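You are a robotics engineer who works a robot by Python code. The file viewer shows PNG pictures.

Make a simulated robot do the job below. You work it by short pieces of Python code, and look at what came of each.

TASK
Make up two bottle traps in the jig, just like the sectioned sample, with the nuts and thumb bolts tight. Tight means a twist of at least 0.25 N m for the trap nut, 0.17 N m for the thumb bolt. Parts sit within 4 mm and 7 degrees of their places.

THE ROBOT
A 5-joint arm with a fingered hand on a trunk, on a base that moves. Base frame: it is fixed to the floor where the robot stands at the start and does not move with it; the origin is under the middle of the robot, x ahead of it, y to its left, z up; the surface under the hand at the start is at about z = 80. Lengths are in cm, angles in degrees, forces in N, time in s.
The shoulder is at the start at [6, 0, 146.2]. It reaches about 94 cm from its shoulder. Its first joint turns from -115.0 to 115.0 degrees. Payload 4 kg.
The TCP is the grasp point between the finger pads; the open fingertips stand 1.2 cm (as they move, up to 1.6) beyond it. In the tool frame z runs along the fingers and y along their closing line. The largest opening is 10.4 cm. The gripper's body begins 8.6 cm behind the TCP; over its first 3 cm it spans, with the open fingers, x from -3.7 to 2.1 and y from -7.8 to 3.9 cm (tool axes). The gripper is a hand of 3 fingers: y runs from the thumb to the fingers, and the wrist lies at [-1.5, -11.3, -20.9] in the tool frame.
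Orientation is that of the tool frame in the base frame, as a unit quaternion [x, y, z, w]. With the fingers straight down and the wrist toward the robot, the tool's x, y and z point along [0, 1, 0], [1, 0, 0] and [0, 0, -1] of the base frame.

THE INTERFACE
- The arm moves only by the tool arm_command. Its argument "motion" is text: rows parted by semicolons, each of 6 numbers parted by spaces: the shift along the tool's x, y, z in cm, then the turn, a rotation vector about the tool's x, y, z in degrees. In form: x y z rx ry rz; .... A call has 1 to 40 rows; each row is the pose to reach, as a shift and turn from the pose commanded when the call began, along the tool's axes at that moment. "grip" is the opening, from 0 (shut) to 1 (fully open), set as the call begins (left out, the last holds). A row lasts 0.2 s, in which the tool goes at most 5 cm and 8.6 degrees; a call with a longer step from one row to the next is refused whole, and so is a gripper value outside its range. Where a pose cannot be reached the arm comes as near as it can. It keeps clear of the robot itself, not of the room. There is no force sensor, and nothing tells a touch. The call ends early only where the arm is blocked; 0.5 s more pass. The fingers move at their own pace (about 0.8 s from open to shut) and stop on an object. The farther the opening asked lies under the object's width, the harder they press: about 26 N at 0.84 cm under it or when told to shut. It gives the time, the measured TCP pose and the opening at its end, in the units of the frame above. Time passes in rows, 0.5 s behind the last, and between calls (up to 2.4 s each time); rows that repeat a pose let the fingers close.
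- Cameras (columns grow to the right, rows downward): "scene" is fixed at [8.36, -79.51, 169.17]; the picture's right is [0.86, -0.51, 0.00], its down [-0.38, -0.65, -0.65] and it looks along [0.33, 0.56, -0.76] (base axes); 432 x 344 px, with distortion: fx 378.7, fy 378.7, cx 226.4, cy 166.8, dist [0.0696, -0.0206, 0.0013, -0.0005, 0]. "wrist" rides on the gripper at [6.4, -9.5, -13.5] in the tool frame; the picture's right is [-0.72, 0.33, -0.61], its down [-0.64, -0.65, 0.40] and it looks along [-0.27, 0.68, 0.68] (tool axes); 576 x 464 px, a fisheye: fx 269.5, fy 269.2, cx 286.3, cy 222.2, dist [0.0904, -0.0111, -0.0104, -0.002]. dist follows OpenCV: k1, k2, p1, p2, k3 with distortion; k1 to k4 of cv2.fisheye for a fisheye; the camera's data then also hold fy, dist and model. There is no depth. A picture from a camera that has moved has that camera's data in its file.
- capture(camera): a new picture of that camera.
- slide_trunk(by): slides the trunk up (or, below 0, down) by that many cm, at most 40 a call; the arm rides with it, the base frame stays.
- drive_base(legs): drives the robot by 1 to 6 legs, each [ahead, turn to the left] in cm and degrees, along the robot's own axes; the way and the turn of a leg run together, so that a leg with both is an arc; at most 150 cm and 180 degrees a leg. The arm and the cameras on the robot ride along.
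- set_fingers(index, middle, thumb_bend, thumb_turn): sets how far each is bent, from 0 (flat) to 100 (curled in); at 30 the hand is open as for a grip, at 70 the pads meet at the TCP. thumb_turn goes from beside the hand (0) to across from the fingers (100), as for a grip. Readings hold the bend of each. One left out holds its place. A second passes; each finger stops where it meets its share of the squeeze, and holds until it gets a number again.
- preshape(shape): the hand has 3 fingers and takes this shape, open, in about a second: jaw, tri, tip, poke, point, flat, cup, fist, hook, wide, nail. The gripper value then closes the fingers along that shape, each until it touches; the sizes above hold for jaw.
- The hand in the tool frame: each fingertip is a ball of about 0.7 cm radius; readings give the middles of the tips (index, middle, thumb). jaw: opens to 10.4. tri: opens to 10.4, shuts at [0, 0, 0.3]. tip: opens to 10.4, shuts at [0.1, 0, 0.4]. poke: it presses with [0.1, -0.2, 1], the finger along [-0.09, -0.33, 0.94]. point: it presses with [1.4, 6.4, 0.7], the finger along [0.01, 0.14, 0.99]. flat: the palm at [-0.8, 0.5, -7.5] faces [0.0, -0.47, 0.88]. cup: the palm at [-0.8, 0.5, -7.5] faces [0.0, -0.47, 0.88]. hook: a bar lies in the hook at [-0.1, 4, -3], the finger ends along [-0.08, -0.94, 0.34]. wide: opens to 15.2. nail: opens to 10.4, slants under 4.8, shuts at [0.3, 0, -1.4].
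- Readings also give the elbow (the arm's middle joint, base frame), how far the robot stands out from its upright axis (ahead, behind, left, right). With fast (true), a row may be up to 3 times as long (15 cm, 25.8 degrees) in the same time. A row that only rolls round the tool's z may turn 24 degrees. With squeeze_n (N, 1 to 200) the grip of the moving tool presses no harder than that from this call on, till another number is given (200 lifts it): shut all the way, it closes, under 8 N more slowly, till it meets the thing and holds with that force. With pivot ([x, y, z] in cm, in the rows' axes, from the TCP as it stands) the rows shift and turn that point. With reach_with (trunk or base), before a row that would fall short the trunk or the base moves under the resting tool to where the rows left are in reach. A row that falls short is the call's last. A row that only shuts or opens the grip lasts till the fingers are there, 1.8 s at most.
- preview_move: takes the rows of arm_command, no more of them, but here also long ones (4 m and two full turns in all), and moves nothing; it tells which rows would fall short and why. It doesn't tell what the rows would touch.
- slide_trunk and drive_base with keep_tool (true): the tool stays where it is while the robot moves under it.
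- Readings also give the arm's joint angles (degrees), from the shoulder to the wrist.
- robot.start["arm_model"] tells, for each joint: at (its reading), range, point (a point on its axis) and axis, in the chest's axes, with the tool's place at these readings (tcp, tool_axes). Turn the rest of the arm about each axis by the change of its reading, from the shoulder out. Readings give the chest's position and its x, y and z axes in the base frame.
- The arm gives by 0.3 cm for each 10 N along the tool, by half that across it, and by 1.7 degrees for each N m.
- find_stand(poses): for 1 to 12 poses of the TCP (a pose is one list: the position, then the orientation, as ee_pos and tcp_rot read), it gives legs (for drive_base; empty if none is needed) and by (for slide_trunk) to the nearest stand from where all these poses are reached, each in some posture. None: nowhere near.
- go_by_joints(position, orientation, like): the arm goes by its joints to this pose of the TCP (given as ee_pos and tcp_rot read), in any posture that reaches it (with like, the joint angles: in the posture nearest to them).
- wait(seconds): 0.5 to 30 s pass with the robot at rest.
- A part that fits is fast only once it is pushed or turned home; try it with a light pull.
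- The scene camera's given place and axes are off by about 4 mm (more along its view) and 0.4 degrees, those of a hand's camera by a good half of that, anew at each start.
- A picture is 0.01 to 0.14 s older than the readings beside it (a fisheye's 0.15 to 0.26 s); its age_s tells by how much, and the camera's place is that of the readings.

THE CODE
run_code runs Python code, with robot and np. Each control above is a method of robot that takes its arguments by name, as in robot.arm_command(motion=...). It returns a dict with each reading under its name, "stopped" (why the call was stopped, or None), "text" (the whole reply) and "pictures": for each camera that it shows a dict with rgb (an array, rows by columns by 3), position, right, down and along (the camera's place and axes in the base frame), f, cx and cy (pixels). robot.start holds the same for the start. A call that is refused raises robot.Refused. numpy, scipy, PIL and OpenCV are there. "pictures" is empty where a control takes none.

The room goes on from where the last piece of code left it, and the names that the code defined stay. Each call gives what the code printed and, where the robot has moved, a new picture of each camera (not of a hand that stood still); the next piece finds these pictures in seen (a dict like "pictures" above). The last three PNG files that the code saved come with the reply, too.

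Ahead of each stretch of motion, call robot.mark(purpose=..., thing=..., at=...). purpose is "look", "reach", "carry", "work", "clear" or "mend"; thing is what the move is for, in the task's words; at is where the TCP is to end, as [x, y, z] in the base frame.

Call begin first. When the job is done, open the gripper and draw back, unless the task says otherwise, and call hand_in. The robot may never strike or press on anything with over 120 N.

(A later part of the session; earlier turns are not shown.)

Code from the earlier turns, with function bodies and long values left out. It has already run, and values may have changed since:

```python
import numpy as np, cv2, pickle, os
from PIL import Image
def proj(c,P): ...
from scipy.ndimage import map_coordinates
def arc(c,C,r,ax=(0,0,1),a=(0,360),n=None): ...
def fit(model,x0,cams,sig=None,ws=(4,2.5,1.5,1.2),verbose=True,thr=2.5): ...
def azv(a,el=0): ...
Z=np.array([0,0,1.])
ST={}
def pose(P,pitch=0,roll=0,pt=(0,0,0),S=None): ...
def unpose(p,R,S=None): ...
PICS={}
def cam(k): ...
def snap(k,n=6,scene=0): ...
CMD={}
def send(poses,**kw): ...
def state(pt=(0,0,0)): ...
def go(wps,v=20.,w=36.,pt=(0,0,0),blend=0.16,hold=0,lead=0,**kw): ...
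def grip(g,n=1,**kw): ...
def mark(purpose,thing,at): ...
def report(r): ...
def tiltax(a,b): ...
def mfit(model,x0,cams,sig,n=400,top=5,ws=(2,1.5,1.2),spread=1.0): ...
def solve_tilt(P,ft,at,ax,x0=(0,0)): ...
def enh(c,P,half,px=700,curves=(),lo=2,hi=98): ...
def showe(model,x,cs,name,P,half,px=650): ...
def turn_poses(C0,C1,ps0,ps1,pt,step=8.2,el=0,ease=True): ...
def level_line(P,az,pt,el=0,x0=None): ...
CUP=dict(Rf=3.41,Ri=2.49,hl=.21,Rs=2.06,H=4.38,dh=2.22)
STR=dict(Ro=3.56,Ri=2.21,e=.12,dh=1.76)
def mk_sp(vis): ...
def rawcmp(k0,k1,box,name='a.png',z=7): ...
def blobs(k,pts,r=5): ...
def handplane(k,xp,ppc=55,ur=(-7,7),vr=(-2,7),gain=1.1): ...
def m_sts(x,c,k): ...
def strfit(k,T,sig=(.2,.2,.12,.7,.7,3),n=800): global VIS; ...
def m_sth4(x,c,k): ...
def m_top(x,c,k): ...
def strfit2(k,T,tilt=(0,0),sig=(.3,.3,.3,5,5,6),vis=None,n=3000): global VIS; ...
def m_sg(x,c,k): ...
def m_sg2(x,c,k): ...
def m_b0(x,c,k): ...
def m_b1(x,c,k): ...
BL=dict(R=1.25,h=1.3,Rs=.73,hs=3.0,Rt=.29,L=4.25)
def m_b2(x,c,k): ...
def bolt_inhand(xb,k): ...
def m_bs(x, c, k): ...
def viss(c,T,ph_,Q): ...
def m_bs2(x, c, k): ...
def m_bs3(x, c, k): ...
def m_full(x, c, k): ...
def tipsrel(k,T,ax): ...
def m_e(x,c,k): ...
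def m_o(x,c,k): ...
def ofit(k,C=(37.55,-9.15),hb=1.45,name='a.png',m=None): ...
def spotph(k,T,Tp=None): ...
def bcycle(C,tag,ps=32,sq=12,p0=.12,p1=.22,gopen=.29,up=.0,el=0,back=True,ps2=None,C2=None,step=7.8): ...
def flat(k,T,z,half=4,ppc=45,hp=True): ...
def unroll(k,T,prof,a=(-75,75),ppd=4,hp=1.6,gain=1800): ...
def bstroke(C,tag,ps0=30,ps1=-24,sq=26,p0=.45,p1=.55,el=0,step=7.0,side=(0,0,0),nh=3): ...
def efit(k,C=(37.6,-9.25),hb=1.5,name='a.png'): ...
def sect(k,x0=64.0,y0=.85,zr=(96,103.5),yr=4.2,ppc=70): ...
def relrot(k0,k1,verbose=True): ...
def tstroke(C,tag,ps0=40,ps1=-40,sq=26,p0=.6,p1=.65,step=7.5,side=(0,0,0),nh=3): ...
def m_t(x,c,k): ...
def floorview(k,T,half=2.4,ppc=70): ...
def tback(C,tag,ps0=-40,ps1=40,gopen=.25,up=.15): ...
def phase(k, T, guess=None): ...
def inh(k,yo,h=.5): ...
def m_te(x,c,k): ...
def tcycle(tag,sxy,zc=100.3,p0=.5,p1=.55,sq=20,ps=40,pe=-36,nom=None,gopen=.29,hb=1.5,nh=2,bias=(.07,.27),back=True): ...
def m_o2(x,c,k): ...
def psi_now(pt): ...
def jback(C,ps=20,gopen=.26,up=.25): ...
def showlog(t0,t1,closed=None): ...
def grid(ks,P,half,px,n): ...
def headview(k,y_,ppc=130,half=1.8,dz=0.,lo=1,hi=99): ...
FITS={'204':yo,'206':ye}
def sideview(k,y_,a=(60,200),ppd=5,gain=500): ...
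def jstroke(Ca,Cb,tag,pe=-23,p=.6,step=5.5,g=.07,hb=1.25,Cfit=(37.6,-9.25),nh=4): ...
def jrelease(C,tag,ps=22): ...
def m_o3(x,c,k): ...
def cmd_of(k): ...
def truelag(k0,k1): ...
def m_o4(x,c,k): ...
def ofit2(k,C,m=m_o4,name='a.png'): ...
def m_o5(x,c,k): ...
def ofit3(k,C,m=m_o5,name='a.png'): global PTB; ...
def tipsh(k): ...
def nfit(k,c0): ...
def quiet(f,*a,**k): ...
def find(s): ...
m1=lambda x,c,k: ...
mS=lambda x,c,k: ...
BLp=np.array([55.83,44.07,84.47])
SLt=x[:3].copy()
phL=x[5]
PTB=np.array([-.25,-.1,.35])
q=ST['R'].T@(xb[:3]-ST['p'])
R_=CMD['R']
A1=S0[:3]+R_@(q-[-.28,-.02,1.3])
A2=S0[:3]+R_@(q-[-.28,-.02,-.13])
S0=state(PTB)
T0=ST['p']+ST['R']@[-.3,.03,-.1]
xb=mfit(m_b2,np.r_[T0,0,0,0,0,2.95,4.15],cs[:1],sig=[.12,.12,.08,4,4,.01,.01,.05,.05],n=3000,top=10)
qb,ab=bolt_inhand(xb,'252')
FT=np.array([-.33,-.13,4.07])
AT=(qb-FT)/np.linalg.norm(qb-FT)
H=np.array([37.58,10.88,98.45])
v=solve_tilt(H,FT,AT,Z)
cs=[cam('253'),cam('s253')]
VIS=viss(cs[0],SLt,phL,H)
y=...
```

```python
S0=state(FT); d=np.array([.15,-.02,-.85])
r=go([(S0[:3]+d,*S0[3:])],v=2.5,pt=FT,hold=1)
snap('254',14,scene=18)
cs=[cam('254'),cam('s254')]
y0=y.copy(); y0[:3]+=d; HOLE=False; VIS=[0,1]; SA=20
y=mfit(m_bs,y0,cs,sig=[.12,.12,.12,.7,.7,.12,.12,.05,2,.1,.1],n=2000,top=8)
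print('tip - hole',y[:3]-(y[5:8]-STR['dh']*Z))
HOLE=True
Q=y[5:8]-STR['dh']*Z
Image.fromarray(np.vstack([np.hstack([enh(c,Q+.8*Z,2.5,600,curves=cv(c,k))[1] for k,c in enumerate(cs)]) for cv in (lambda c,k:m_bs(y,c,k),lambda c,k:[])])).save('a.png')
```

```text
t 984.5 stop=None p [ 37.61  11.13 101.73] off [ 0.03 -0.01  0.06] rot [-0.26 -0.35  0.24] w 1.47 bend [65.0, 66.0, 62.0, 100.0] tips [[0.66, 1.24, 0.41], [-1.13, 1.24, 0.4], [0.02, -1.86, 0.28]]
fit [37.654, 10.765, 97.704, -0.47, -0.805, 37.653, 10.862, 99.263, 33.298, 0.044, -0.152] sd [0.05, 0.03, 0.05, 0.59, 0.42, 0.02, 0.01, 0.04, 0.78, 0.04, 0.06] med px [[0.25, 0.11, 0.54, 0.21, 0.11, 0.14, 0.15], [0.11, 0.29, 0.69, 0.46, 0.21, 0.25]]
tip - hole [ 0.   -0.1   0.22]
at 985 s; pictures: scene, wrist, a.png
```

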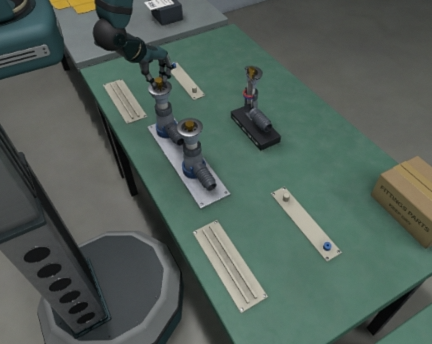

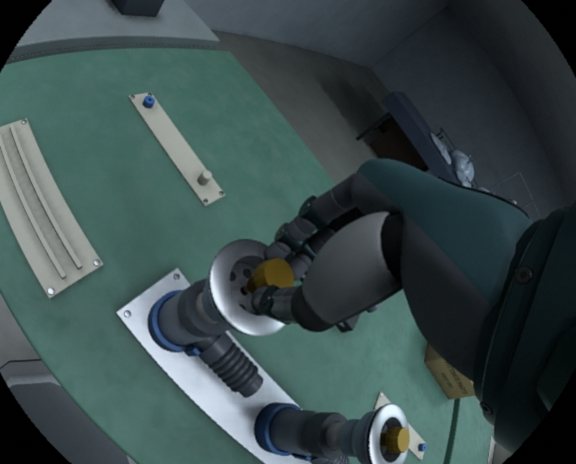

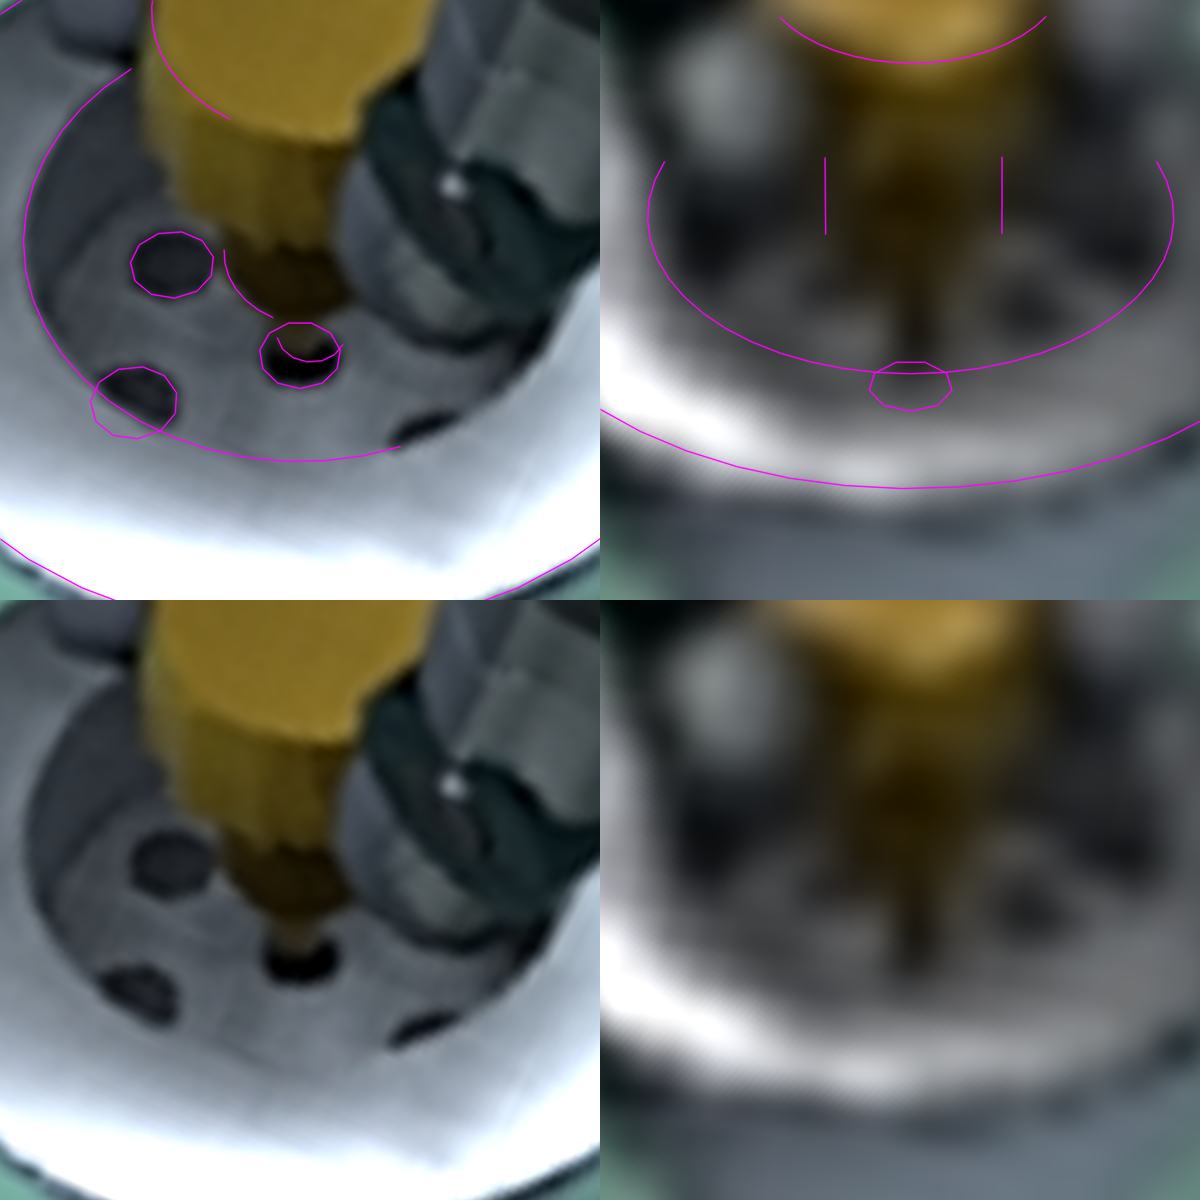

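```python
S0=state(FT); d=np.array([0,.02,-1.2])
r=go([(S0[:3]+d,*S0[3:])],v=1.3,pt=FT,hold=1)
snap('255',12,scene=16)
cs=[cam('255'),cam('s255')]; VIS=[0]
y0=y.copy(); y0[:3]+=[0,.05,-1.0]+BL['L']*tiltax(y[3],y[4])
y=mfit(m_bs2,y0,cs,sig=[.12,.12,.3,.7,.7,.12,.12,.05,2,.1,.1],n=2500,top=8)
print('top - strainer',y[:3]-y[5:8]); Q=y[5:8]
showe(m_bs2,y,cs,'a.png',Q,4,600); tipsrel('255',Q,Z); print(ST['R'].T@(y[:3]-ST['p']))
rawcmp('254','255',(205,225,325,345),'b.png',6)
```

```text
t 986.4 stop=None p [ 37.61  10.98 100.58] off [ 0.03 -0.18  0.11] rot [-0.1  -0.33  0.22] w 1.51 bend [64.0, 66.0, 62.0, 100.0] tips [[0.58, 1.4, 0.47], [-1.19, 1.31, 0.37], [0.02, -1.86, 0.28]]
fit [37.558, 10.787, 100.773, -0.355, -1.029, 37.637, 10.892, 99.258, 33.02, 0.008, -0.184] sd [0.06, 0.02, 0.06, 0.67, 0.65, 0.03, 0.01, 0.04, 1.11, 0.06, 0.06] med px [[0.2, 0.59, 0.19, 0.2, 0.36], [0.31, 0.17, 0.21, 0.63]]
top - strainer [-0.08 -0.1   1.51]
  index height 0.93 radius 1.57
  middle height 1.02 radius 1.72
  thumb height 0.95 radius 1.85
[-0.17 -0.1  -0.2 ]
at 986 s; pictures: scene, wrist, a.png, b.png
```

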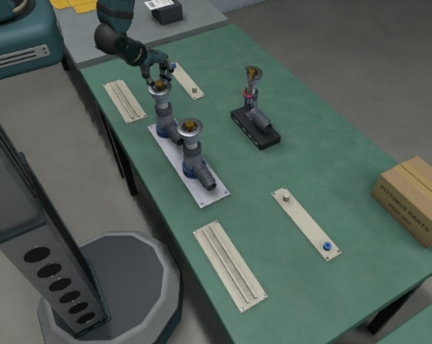

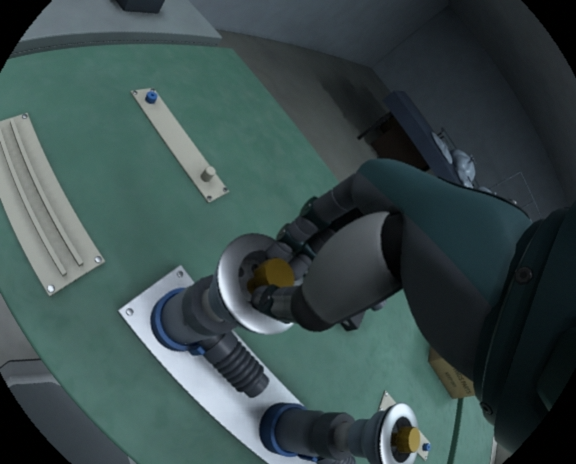

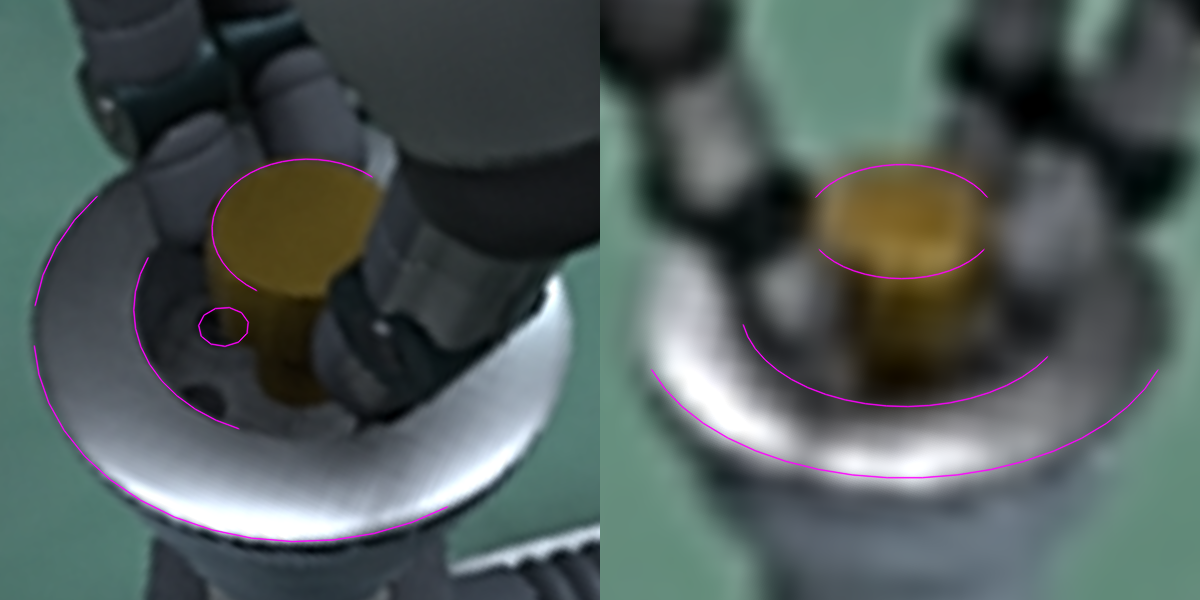

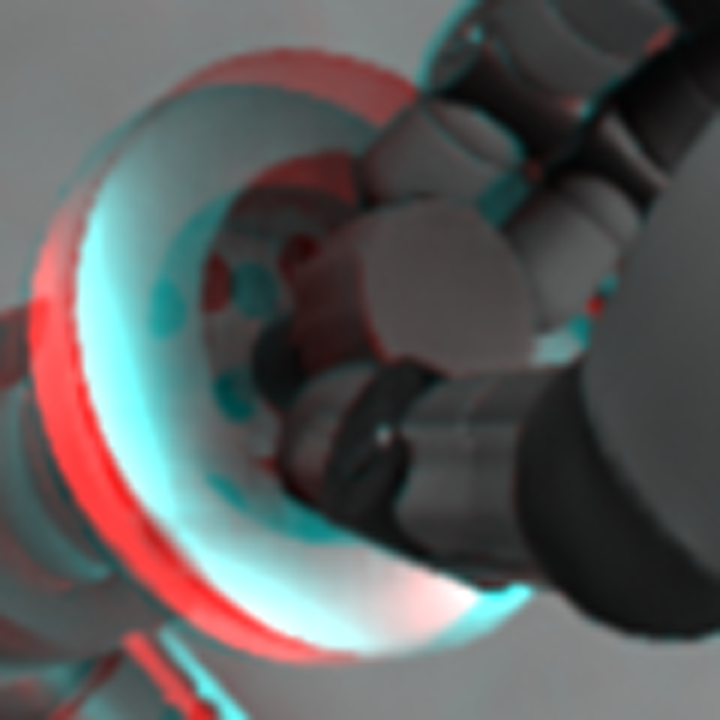

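```python
PTB=np.array([-.25,-.1,.35]); S0=state(PTB); print(S0)
CB=S0[:3]+[.02,.06,-.12]
mark('work','thumb bolt',CMD['p'])
W=[pose(CB,*S0[3:],PTB)]+turn_poses(CB,CB+[.03,.05,-.03],0,-30,PTB,step=5.5,el=-2.)
r=send(W)
snap('256',12,scene=16)
cs=[cam('256'),cam('s256')]
yy=mfit(m_te,np.r_[37.65,10.9,99.25,1.55],cs[:1],sig=[.4,.4,.04,.15],n=1500,top=5)
showe(None,None,cs,'a.png',yy[:3],4.5,700); tipsrel('256',yy[:3],Z); print(phase('256',yy),phase('255',y[5:8]))
print(fit(m_sts,[37.65,10.72,99.25],[cam('s256')],sig=[.4,.4,.001],ws=(2,1.5,1.2),verbose=False))
```

```text
[ 37.57  10.9  100.12  -2.67   0.4 ]
t 988.7 stop=None p [ 37.75  10.89 100.46] off [ 0.02 -0.19  0.07] rot [-0.21 -0.23  0.18] w 1.63 bend [64.0, 66.0, 62.0, 100.0] tips [[0.58, 1.4, 0.47], [-1.12, 1.33, 0.36], [0.02, -1.86, 0.28]]
fit [37.848, 10.874, 99.271, 1.394] sd [0.02, 0.01, 0.04, 0.03] med px [[0.47, 0.56, 0.13, 0.1]]
  index height 1.04 radius 1.49
  middle height 0.47 radius 1.55
  thumb height 0.87 radius 1.95
(14, 0.86) (40, 0.25)
[37.86 10.7  99.25]
at 989 s; pictures: scene, wrist, a.png
```

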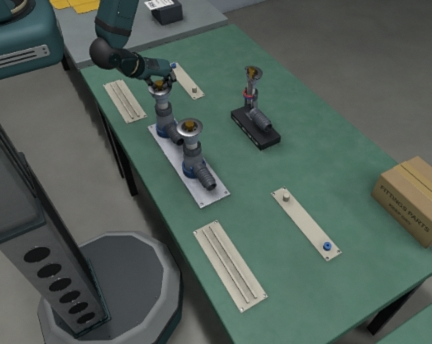

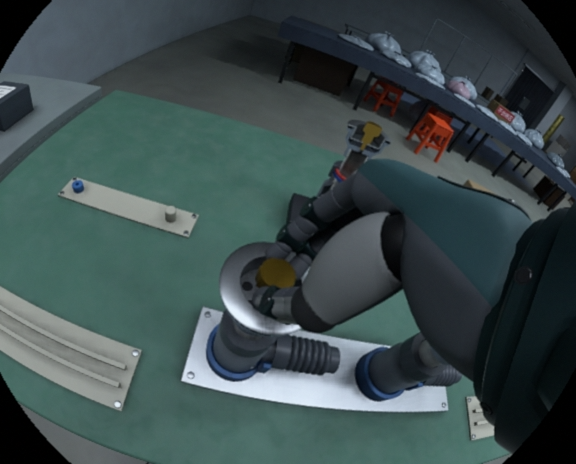

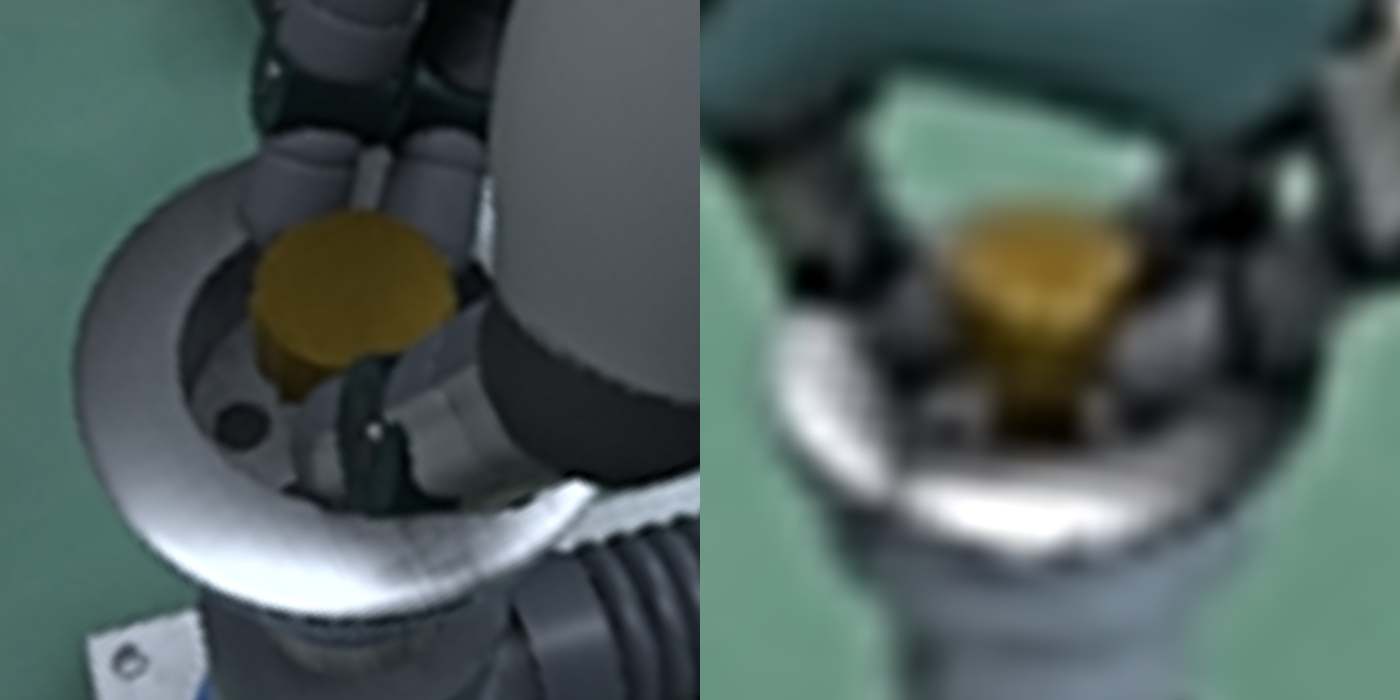

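```python
S0=state(PTB); U=np.array([37.62,10.85,102.0])
mark('work','thumb bolt',U)
W=[pose(S0[:3]+.45*Z,*S0[3:],PTB),pose(S0[:3]+.8*Z,*S0[3:],PTB)]+turn_poses(S0[:3]+1.0*Z,U,-30,40,PTB,step=12)
r=send(W,grip=.23,fast=True)
r=robot.preshape(shape='tip'); report(r)
snap('257',12,scene=16)
PTT=np.array([0,-.13,.33])
yo=ofit('257',(37.7,10.88),1.55); print(phase('257',yo),'scene',yo[:2]+yo[8:],inh('257',yo))
```

```text
t 991.5 stop=None p [ 37.33  11.08 102.19] off [-0.01 -0.07  0.02] rot [ 0.04 -0.47  0.04] w 2.57 bend [61.0, 61.0, 60.0, 100.0] tips [[0.59, 1.86, 0.49], [-1.22, 1.96, 0.39], [-0.03, -2.01, 0.36]]
t 992.4 stop=None p [ 37.33  11.1  102.19] off [-0.01 -0.05  0.02] rot [ 0.04 -0.47  0.04] w 9.45 bend [31.0, 91.0, 33.0, 97.0] tips [[0.05, 5.8, 0.17], [-0.87, -0.32, -4.54], [0.16, -5.78, 0.24]]
fit [37.823, 10.981, 99.314, 0.806, -0.624, 1.553, 0.016, -0.039, -0.033, -0.254] sd [0.05, 0.02, 0.05, 0.23, 0.32, 0.05, 0.08, 0.03, 0.06, 0.06] med px [[0.23, 0.43, 0.14, 0.11, 0.27], [0.1, 0.24, 0.27, 0.07]]
  index height 2.72 radius 5.66
  middle height 7.14 radius 2.34
  thumb height 2.56 radius 5.97
(54, 0.63) scene [37.79 10.73] [0.52 0.13 1.83]
at 993 s; pictures: scene, wrist, a.png
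```

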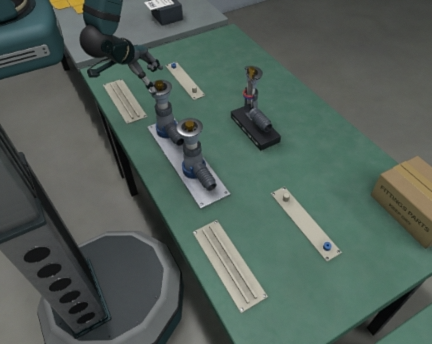

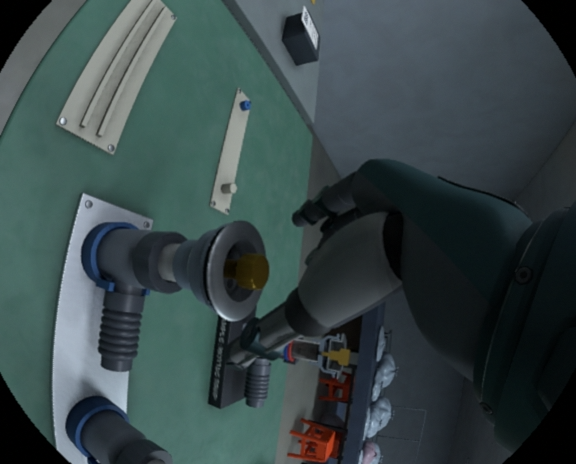

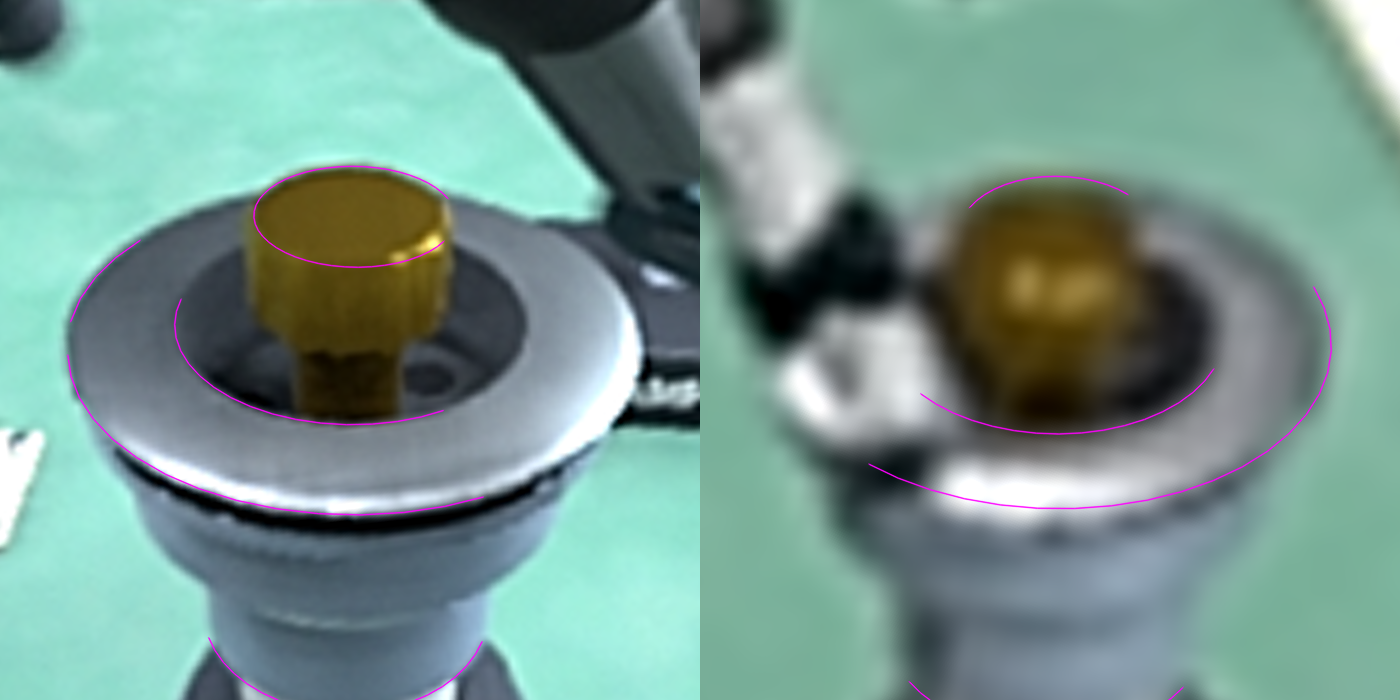

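```python
def phaseL(k,T,A=np.arange(20,115,1.)):
    c=cam(k); T=np.array(T[:3]); F=T-STR['dh']*Z; g=np.log(c['f32'].mean(2))
    def val(P): uv=proj(c,P); return map_coordinates(g,[uv[:,1],uv[:,0]],order=1)
    sc=[]
    for a in A:
        P=F+1.49*azv(a); ring=np.array([P+.52*azv(b) for b in range(0,360,30)]); core=np.array([P]+[P+.17*azv(b) for b in range(0,360,60)])
        sc.append(np.median(val(ring))-np.max(val(core)))
    i=int(np.argmax(sc)); return int(A[i])%60,round(float(sc[i]),2)
def m_oL(x,c,k):
    T=np.array(x[:3]); ax=tiltax(x[3],x[4]); Tp=T+x[5]*ax+[x[6],x[7],0]; R=BL['R']; D=STR
    if c['model']=='radial':
        o=np.array([x[8],x[9],0]); Tp=Tp+o; T=T+o
        return [arc(c,Tp,R,ax,(120,200)),arc(c,T-.12*ax,3.56,ax,(-10,110)),arc(c,T,2.18,ax,(0,70)),arc(c,T-5*ax,CUP['Rs'],ax,(-60,60))]
    return m_o(x,c,k)
NL0=np.array([37.65,10.88])
def lfit(k,hb,name='a.png'):
    cs=[cam(k),cam('s'+k)]
    y_=quiet(mfit,m_oL,np.r_[NL0+.05,99.27,0,0,hb,0,0,-.03,-.2],cs,sig=[.3,.3,.06,1,1,.15,.06,.06,.1,.1],n=2000,top=8); FITS[k]=y_
    if name: showe(m_oL,y_,cs,name,y_[:3]-.5*Z,4.5,px=600)
    st=PICS[k]['st']; d=y_[:2]+y_[6:8]-(st['p']+st['R']@PTT)[:2]
    print('==',k,'height %.3f'%y_[5],'top',y_[:3].round(2),'scene',(y_[:2]+y_[8:]).round(2),'head - pinch',d.round(2),'ball h %.2f'%((st['p']+st['R']@PTT)[2]-y_[2]))
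    return y_,d
def efitL(k,hb):
    yy=quiet(mfit,m_te,np.r_[NL0,99.25,hb],[cam(k)],sig=[.5,.5,.04,.1],n=1200,top=5); FITS[k]=yy; st=PICS[k]['st']; c_=st['p']+st['R']@PTT
    print('  ',k,'axis',yy[:2].round(2),'axis in hand',(st['R'].T@(np.r_[yy[:2],c_[2]]-st['p'])).round(2),'ball h %.2f'%(c_[2]-yy[2]),'phase',phaseL(k,yy),'w',st['gripper_width']); return yy
def lcycle(tag,Ca,zc,hb,p0=.5,p1=.55,sq=20,ps=40,pe=-36,end=(.01,.12),start=(-.07,-.18),gopen=.29,nh=3):
    Ca=np.r_[Ca[:2],zc]; Cb=np.r_[NL0+end,zc]; v0=level_line(Ca,unpose(*pose(Ca,0,0,PTT))[0]+ps,PTT)
    W=turn_poses(Ca-p0*Z,Cb-p1*Z,ps,pe,PTT,step=8.2)
    r=send([pose(Ca,*v0,PTT)]*nh+[pose(Ca-p0*.7*Z,*v0,PTT)]+W,grip=0,squeeze_n=sq)
    snap(tag+'e',4,scene=4); efitL(tag+'e',hb)
    tback(np.r_[NL0+start,zc],tag,pe,ps,gopen=gopen)
    return lfit(tag,hb)
yo,d=lfit('257',1.55)
S0=state(PTT); Ca=np.r_[S0[:2]+d*.8,100.42]; print(S0,Ca)
v0=level_line(Ca,unpose(*pose(Ca,0,0,PTT))[0]+40,PTT)
r=go([(Ca,*v0)],v=4,pt=PTT,grip=.31,lead=2)
snap('258',10,scene=12); yo,d=lfit('258',1.55)
```

```text
== 257 height 1.552 top [37.82 10.98 99.32] scene [37.77 10.7 ] head - pinch [0.42 0.05] ball h 2.59
[ 37.42  10.95 101.89 -10.21 -45.78] [ 37.75  10.99 100.42]
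t 995.5 stop=None p [ 37.64  10.97 100.79] off [-0.04 -0.22  0.09] rot [-0.2  -0.4   0.13] w 3.23 bend [57.0, 93.0, 58.0, 100.0] tips [[0.03, 2.29, 0.41], [-0.87, -0.46, -4.79], [0.0, -2.45, 0.25]]
== 258 height 1.516 top [37.74 11.02 99.27] scene [37.77 10.76] head - pinch [0.02 0.28] ball h 1.24
at 996 s; pictures: scene, wrist, a.png
```

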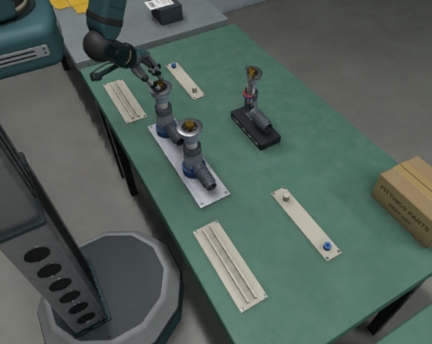

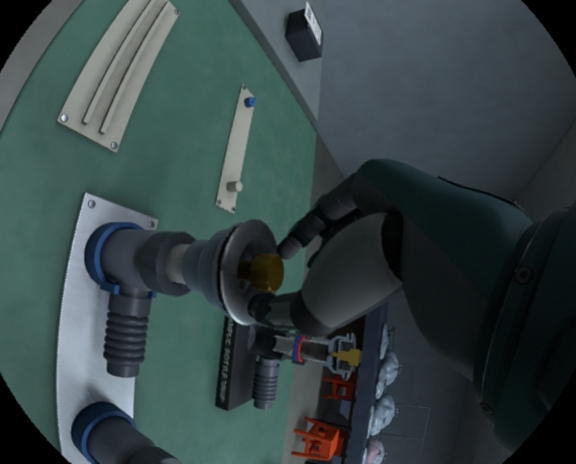

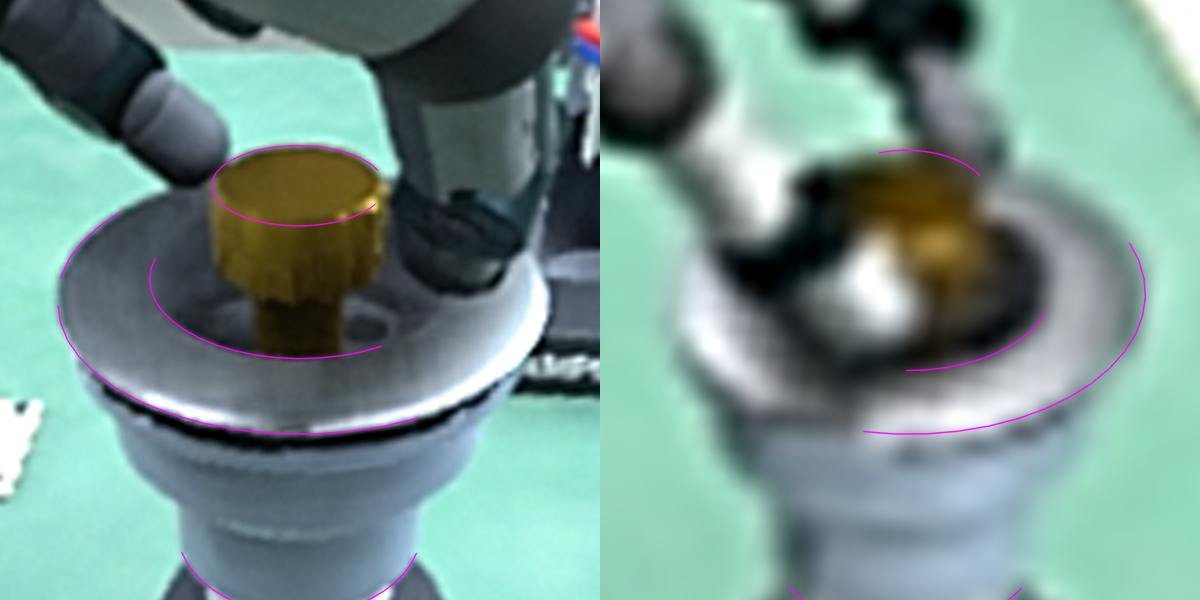

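```python
S0=state(PTT); Ca=S0[:2]+d*.8
yo,d=lcycle('259',Ca,100.28,1.52,end=(-.02,.2),start=(0,.27),nh=4)
Image.fromarray(grid(['259e','s259e'],[37.65,10.88,99.8],4.5,600,2)).save('b.png')
```

```text
t 999.5 stop=None p [ 37.73  10.65 100.2 ] off [ 0.03 -0.24  0.18] rot [-0.32 -0.3   0.14] w 2.01 bend [64.0, 100.0, 62.0, 100.0] tips [[0.03, 1.6, 0.31], [-0.91, -0.25, -5.88], [0.24, -1.72, 0.28]]
   259e axis [37.92 10.95] axis in hand [0.16 0.08 0.42] ball h 0.65 phase (17, 0.86) w 2.01
t 1001.9 stop=None p [ 37.69  11.29 100.59] off [ 0.11 -0.06  0.03] rot [-0.4  -0.27  0.23] w 3.17 bend [58.0, 93.0, 58.0, 100.0] tips [[-0.03, 2.16, 0.45], [-0.82, -0.44, -4.73], [-0.05, -2.31, 0.3]]
== 259 height 1.512 top [37.82 10.89 99.31] scene [37.71 10.72] head - pinch [ 0.05 -0.19] ball h 1.00
at 1002 s; pictures: scene, wrist, a.png, b.png
```

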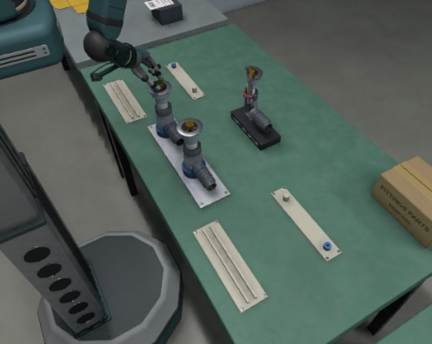

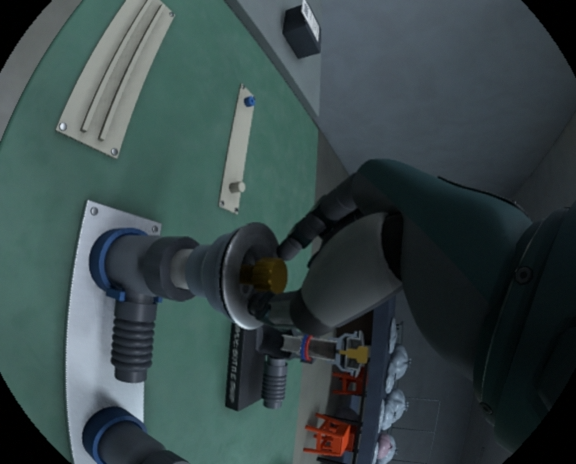

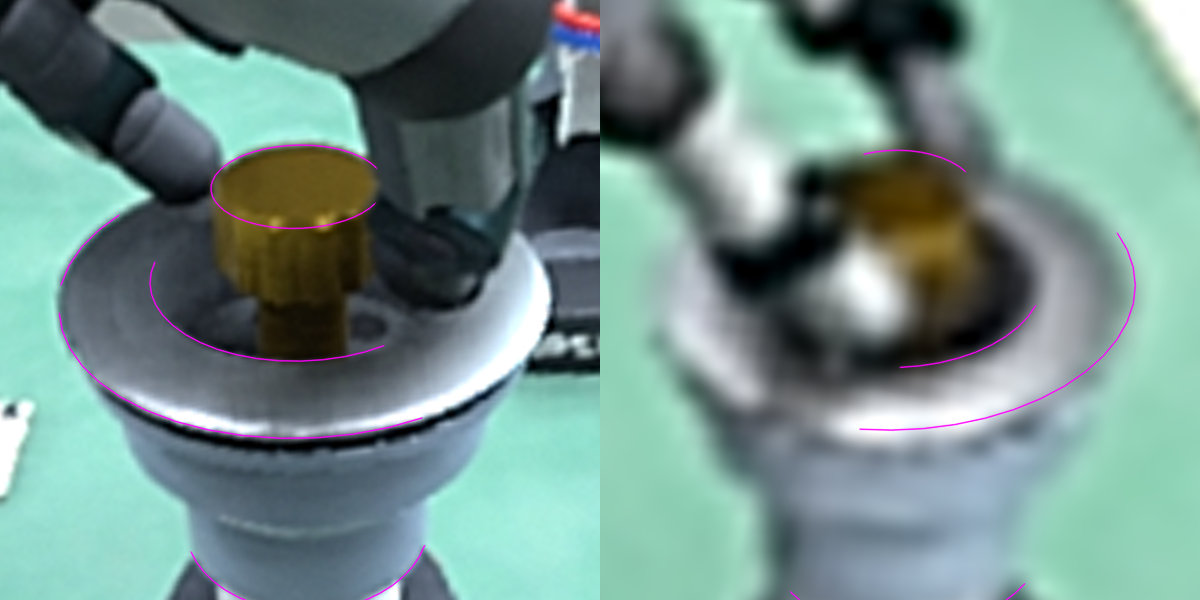

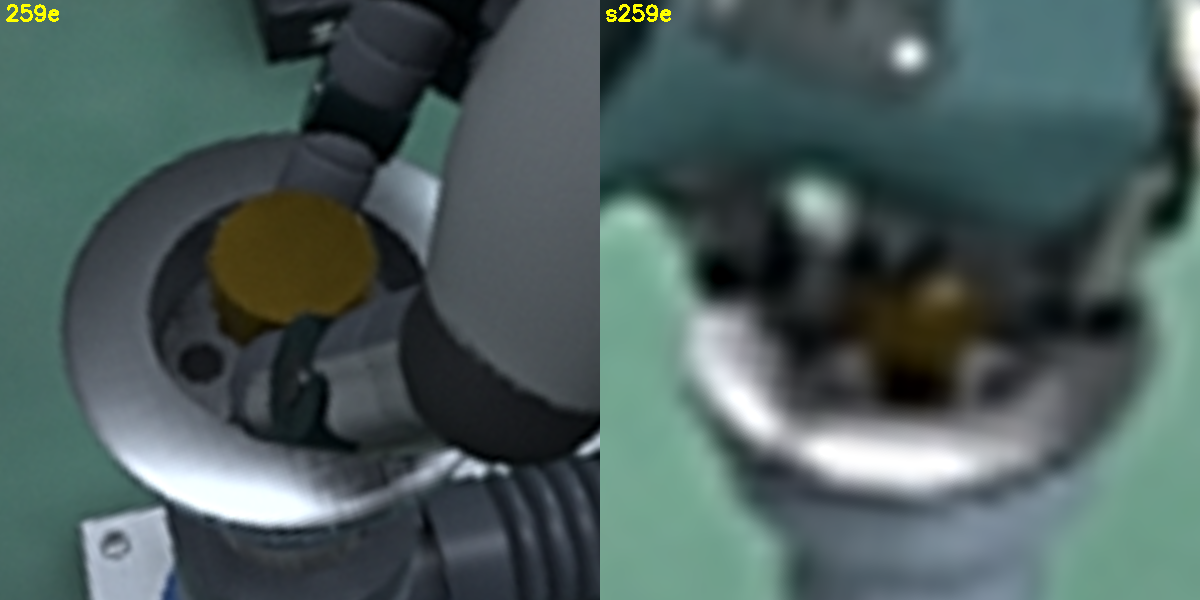

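```python
zc=100.28; hb=1.5; ST0=(.03,.17); EN0=(-.17,.17)
def runL(tags,**kw):
    global yo,d,zc,hb
    for tag in tags:
        S0=state(PTT); Ca=S0[:2]+np.clip(d*.6,-.3,.3)
        yo,d=lcycle(tag,Ca,zc,hb,end=EN0,start=ST0,**kw); hb=(hb-.019)*.6+yo[5]*.4; zc=min(zc,99.25+max(hb-.42,.83))
        if np.linalg.norm(yo[:2]-NL0)>.55 or np.linalg.norm(d)>.55 or PICS[tag+'e']['st']['gripper_width']<1.4: print('STOP'); break
runL(['260','261','262','263'])
Image.fromarray(grid(['260','261','262','263','260e','261e','262e','263e'],[37.7,10.9,98.8],5,450,4)).save('b.png')
```

```text
t 1005.7 stop=None p [ 37.54  10.75 100.1 ] off [-0.01 -0.11  0.08] rot [-0.28 -0.35  0.1 ] w 2.28 bend [62.0, 100.0, 62.0, 100.0] tips [[0.08, 1.7, 0.33], [-0.81, -0.31, -5.85], [0.1, -1.41, 0.21]]
   260e axis [37.88 11.09] axis in hand [0.24 0.21 0.46] ball h 0.55 phase (21, 0.77) w 2.28
t 1008.2 stop=None p [ 37.75  11.11 100.72] off [ 0.14 -0.14  0.16] rot [ 0.01 -0.2  -0.07] w 2.95 bend [61.0, 100.0, 58.0, 100.0] tips [[0.12, 1.89, 0.4], [-0.81, -0.31, -5.85], [0.08, -1.94, 0.21]]
== 260 height 1.539 top [37.89 11.08 99.31] scene [37.81 10.83] head - pinch [0.08 0.17] ball h 1.13
t 1012.1 stop=None p [ 37.55  10.82 100.21] off [-0.   -0.04  0.19] rot [-0.29 -0.49  0.33] w 1.84 bend [65.0, 100.0, 61.0, 100.0] tips [[-0.03, 1.28, 0.35], [-0.92, -0.19, -5.92], [0.28, -1.85, 0.28]]
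   261e axis [37.76 11.36] axis in hand [0.38 0.02 0.53] ball h 0.68 phase (11, 0.82) w 1.84
t 1014.7 stop=None p [ 37.62  11.1  100.6 ] off [ 0.01 -0.15  0.04] rot [-0.02 -0.2  -0.01] w 3.28 bend [58.0, 93.0, 58.0, 100.0] tips [[0.18, 2.2, 0.35], [-0.87, -0.44, -4.66], [-0.04, -2.22, 0.33]]
== 261 height 1.517 top [37.74 10.96 99.33] scene [37.68 10.71] head - pinch [0.05 0.03] ball h 0.99
t 1018.5 stop=None p [ 37.64  10.78 100.14] off [ 0.09 -0.08  0.12] rot [-0.2  -0.22  0.11] w 2.12 bend [63.0, 100.0, 62.0, 100.0] tips [[0.3, 1.6, 0.39], [-0.92, -0.13, -5.8], [0.13, -1.68, 0.29]]
   262e axis [37.89 11.16] axis in hand [0.25 0.11 0.47] ball h 0.59 phase (59, 0.7) w 2.12
t 1020.9 stop=None p [ 37.65  11.24 100.7 ] off [ 0.04 -0.01  0.14] rot [-0.13 -0.54  0.  ] w 3.19 bend [58.0, 93.0, 57.0, 100.0] tips [[0.08, 2.15, 0.38], [-0.85, -0.43, -4.8], [0.04, -2.32, 0.28]]
== 262 height 1.503 top [37.81 11.07 99.31] scene [37.76 10.77] head - pinch [0.09 0.03] ball h 1.11
t 1024.7 stop=None p [ 37.63  10.66 100.15] off [ 0.08 -0.2   0.13] rot [-0.15 -0.3   0.1 ] w 2.03 bend [64.0, 100.0, 60.0, 100.0] tips [[-0.02, 1.48, 0.35], [-0.79, -0.16, -5.83], [0.18, -1.75, 0.34]]
   263e axis [37.62 10.88] axis in hand [ 0.04 -0.09  0.35] ball h 0.60 phase (59, 0.72) w 2.03
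t 1027.1 stop=None p [ 37.6   11.21 100.57] off [-0.01 -0.04  0.01] rot [-0.13 -0.16  0.  ] w 3.18 bend [58.0, 93.0, 57.0, 100.0] tips [[0.03, 2.19, 0.38], [-0.86, -0.5, -4.86], [0.09, -2.31, 0.32]]
== 263 height 1.470 top [37.8  11.05 99.3 ] scene [37.71 10.76] head - pinch [0.13 0.06] ball h 0.99
at 1027 s; pictures: scene, wrist, a.png, b.png
```

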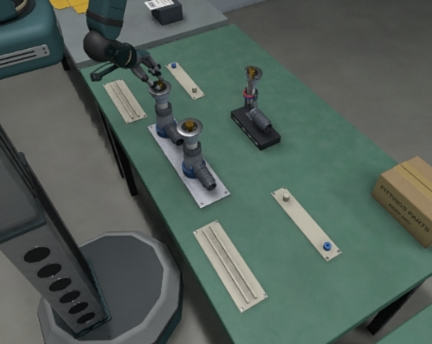

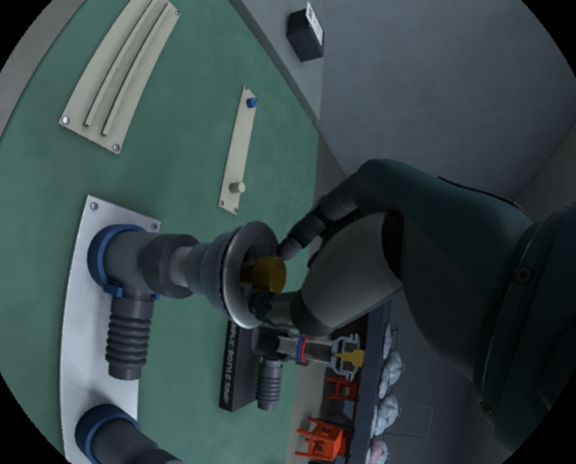

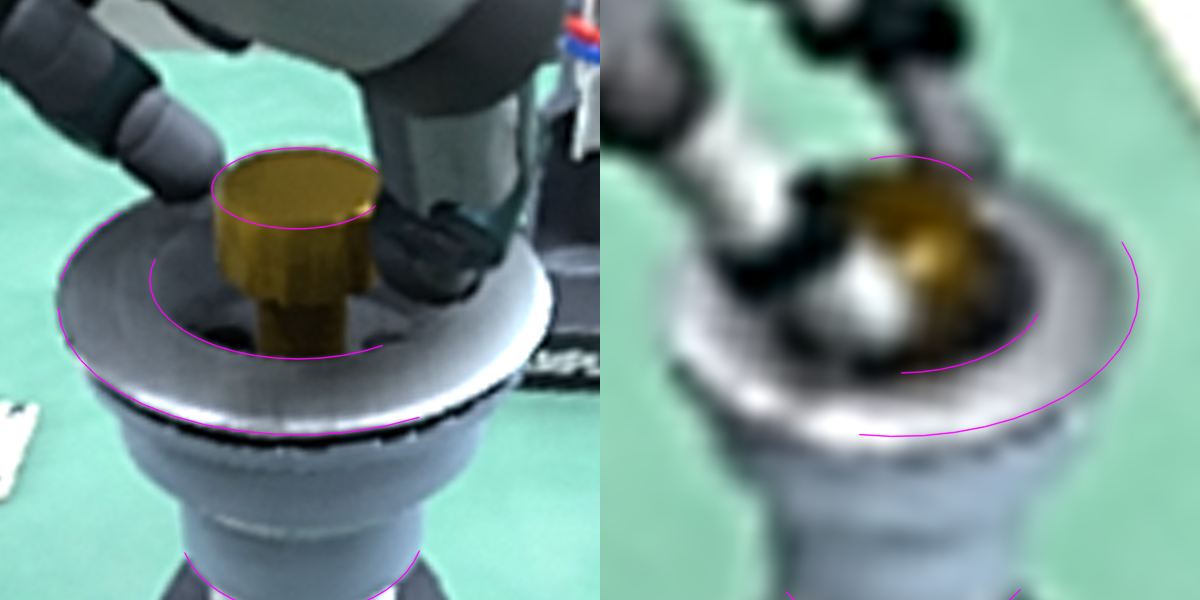

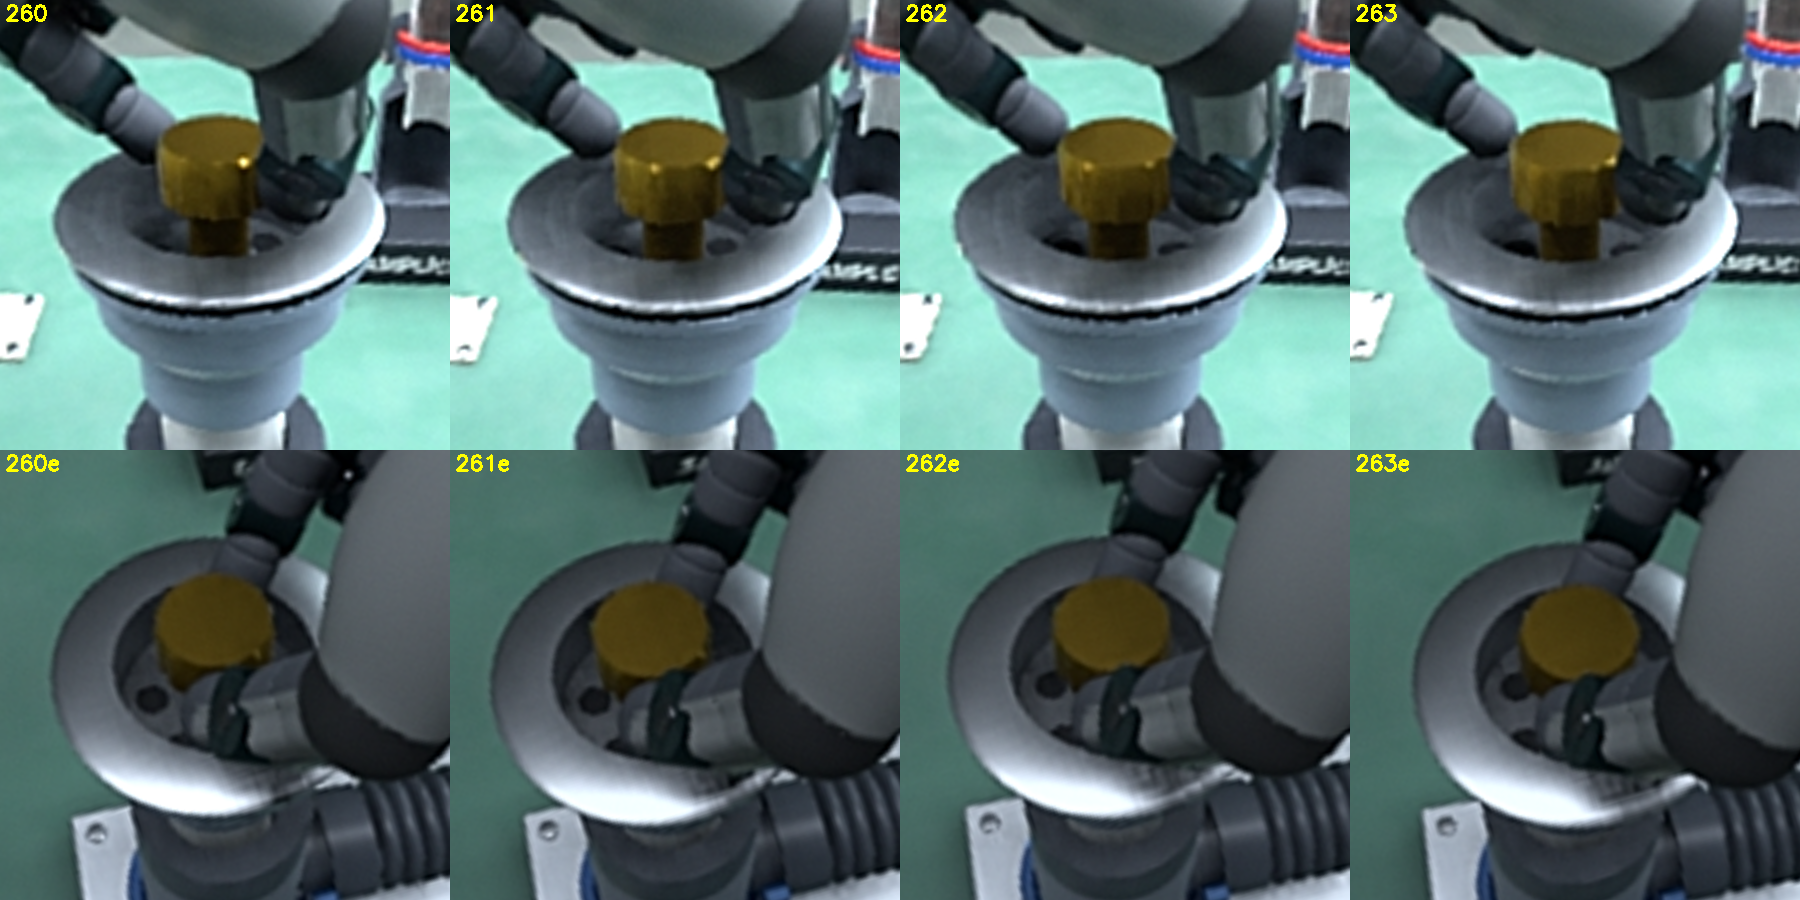

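```python
def m_h(x,c,k):
    T=np.array(x[:3]); ax=tiltax(x[3],x[4]); Tp=T+x[5]*ax; R=BL['R']; D=STR
    return [arc(c,Tp-.05*ax,R-.03,ax,(-240,-120)),arc(c,Tp-.05*ax,R-.03,ax,(-70,10)),arc(c,Tp-BL['h']*ax,R,ax,(-70,-40),n=5),arc(c,T-.12*ax,3.55,ax,(-135,-90)),arc(c,T-.2*ax,3.55,ax,(-80,60)),arc(c,T,D['Ri'],ax,(-110,20)),arc(c,T-5*ax,CUP['Rs'],ax,(-70,70))]
def hfit(k):
    y_=FITS[k]; z=fit(m_h,y_[:6],[cam(k)],sig=[.2,.2,.1,1,1,.2],ws=(2,1.5,1.2,1.2),verbose=False); return z
for k in ['257','258','259','260','261','262','263']: print(k,hfit(k).round(3))
for k in ['183','185','186','187','188','189','190','191','192','193','194','195','196','197','198','199','200','201','202','203']:
    FITS[k]=quiet(ofit,k,(37.7,-9.15),1.4,None); print(k,hfit(k)[5].round(3),end='; ')
```

```text
257 [37.76 10.97 99.38  0.67 -0.49  1.52]
258 [37.75 11.02 99.26  0.48 -0.19  1.53]
259 [37.8  10.88 99.33 -1.45  1.34  1.5 ]
260 [37.86 11.07 99.34  0.21  0.95  1.53]
261 [37.67 10.95 99.39  0.01  0.12  1.49]
262 [37.72 11.05 99.39 -0.5   0.37  1.47]
263 [37.73 11.04 99.36 -0.52  0.37  1.45]
183 1.685; 185 1.518; 186 1.571; 187 1.498; 188 1.489; 189 1.451; 190 1.435; 191 1.43; 192 1.462; 193 1.421; 194 1.414; 195 1.418; 196 1.402; 197 1.434; 198 1.35; 199 1.345; 200 1.378; 201 1.269; 202 1.294; 203 1.261;
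at 1027 s; pictures: none, as the robot has not moved
```

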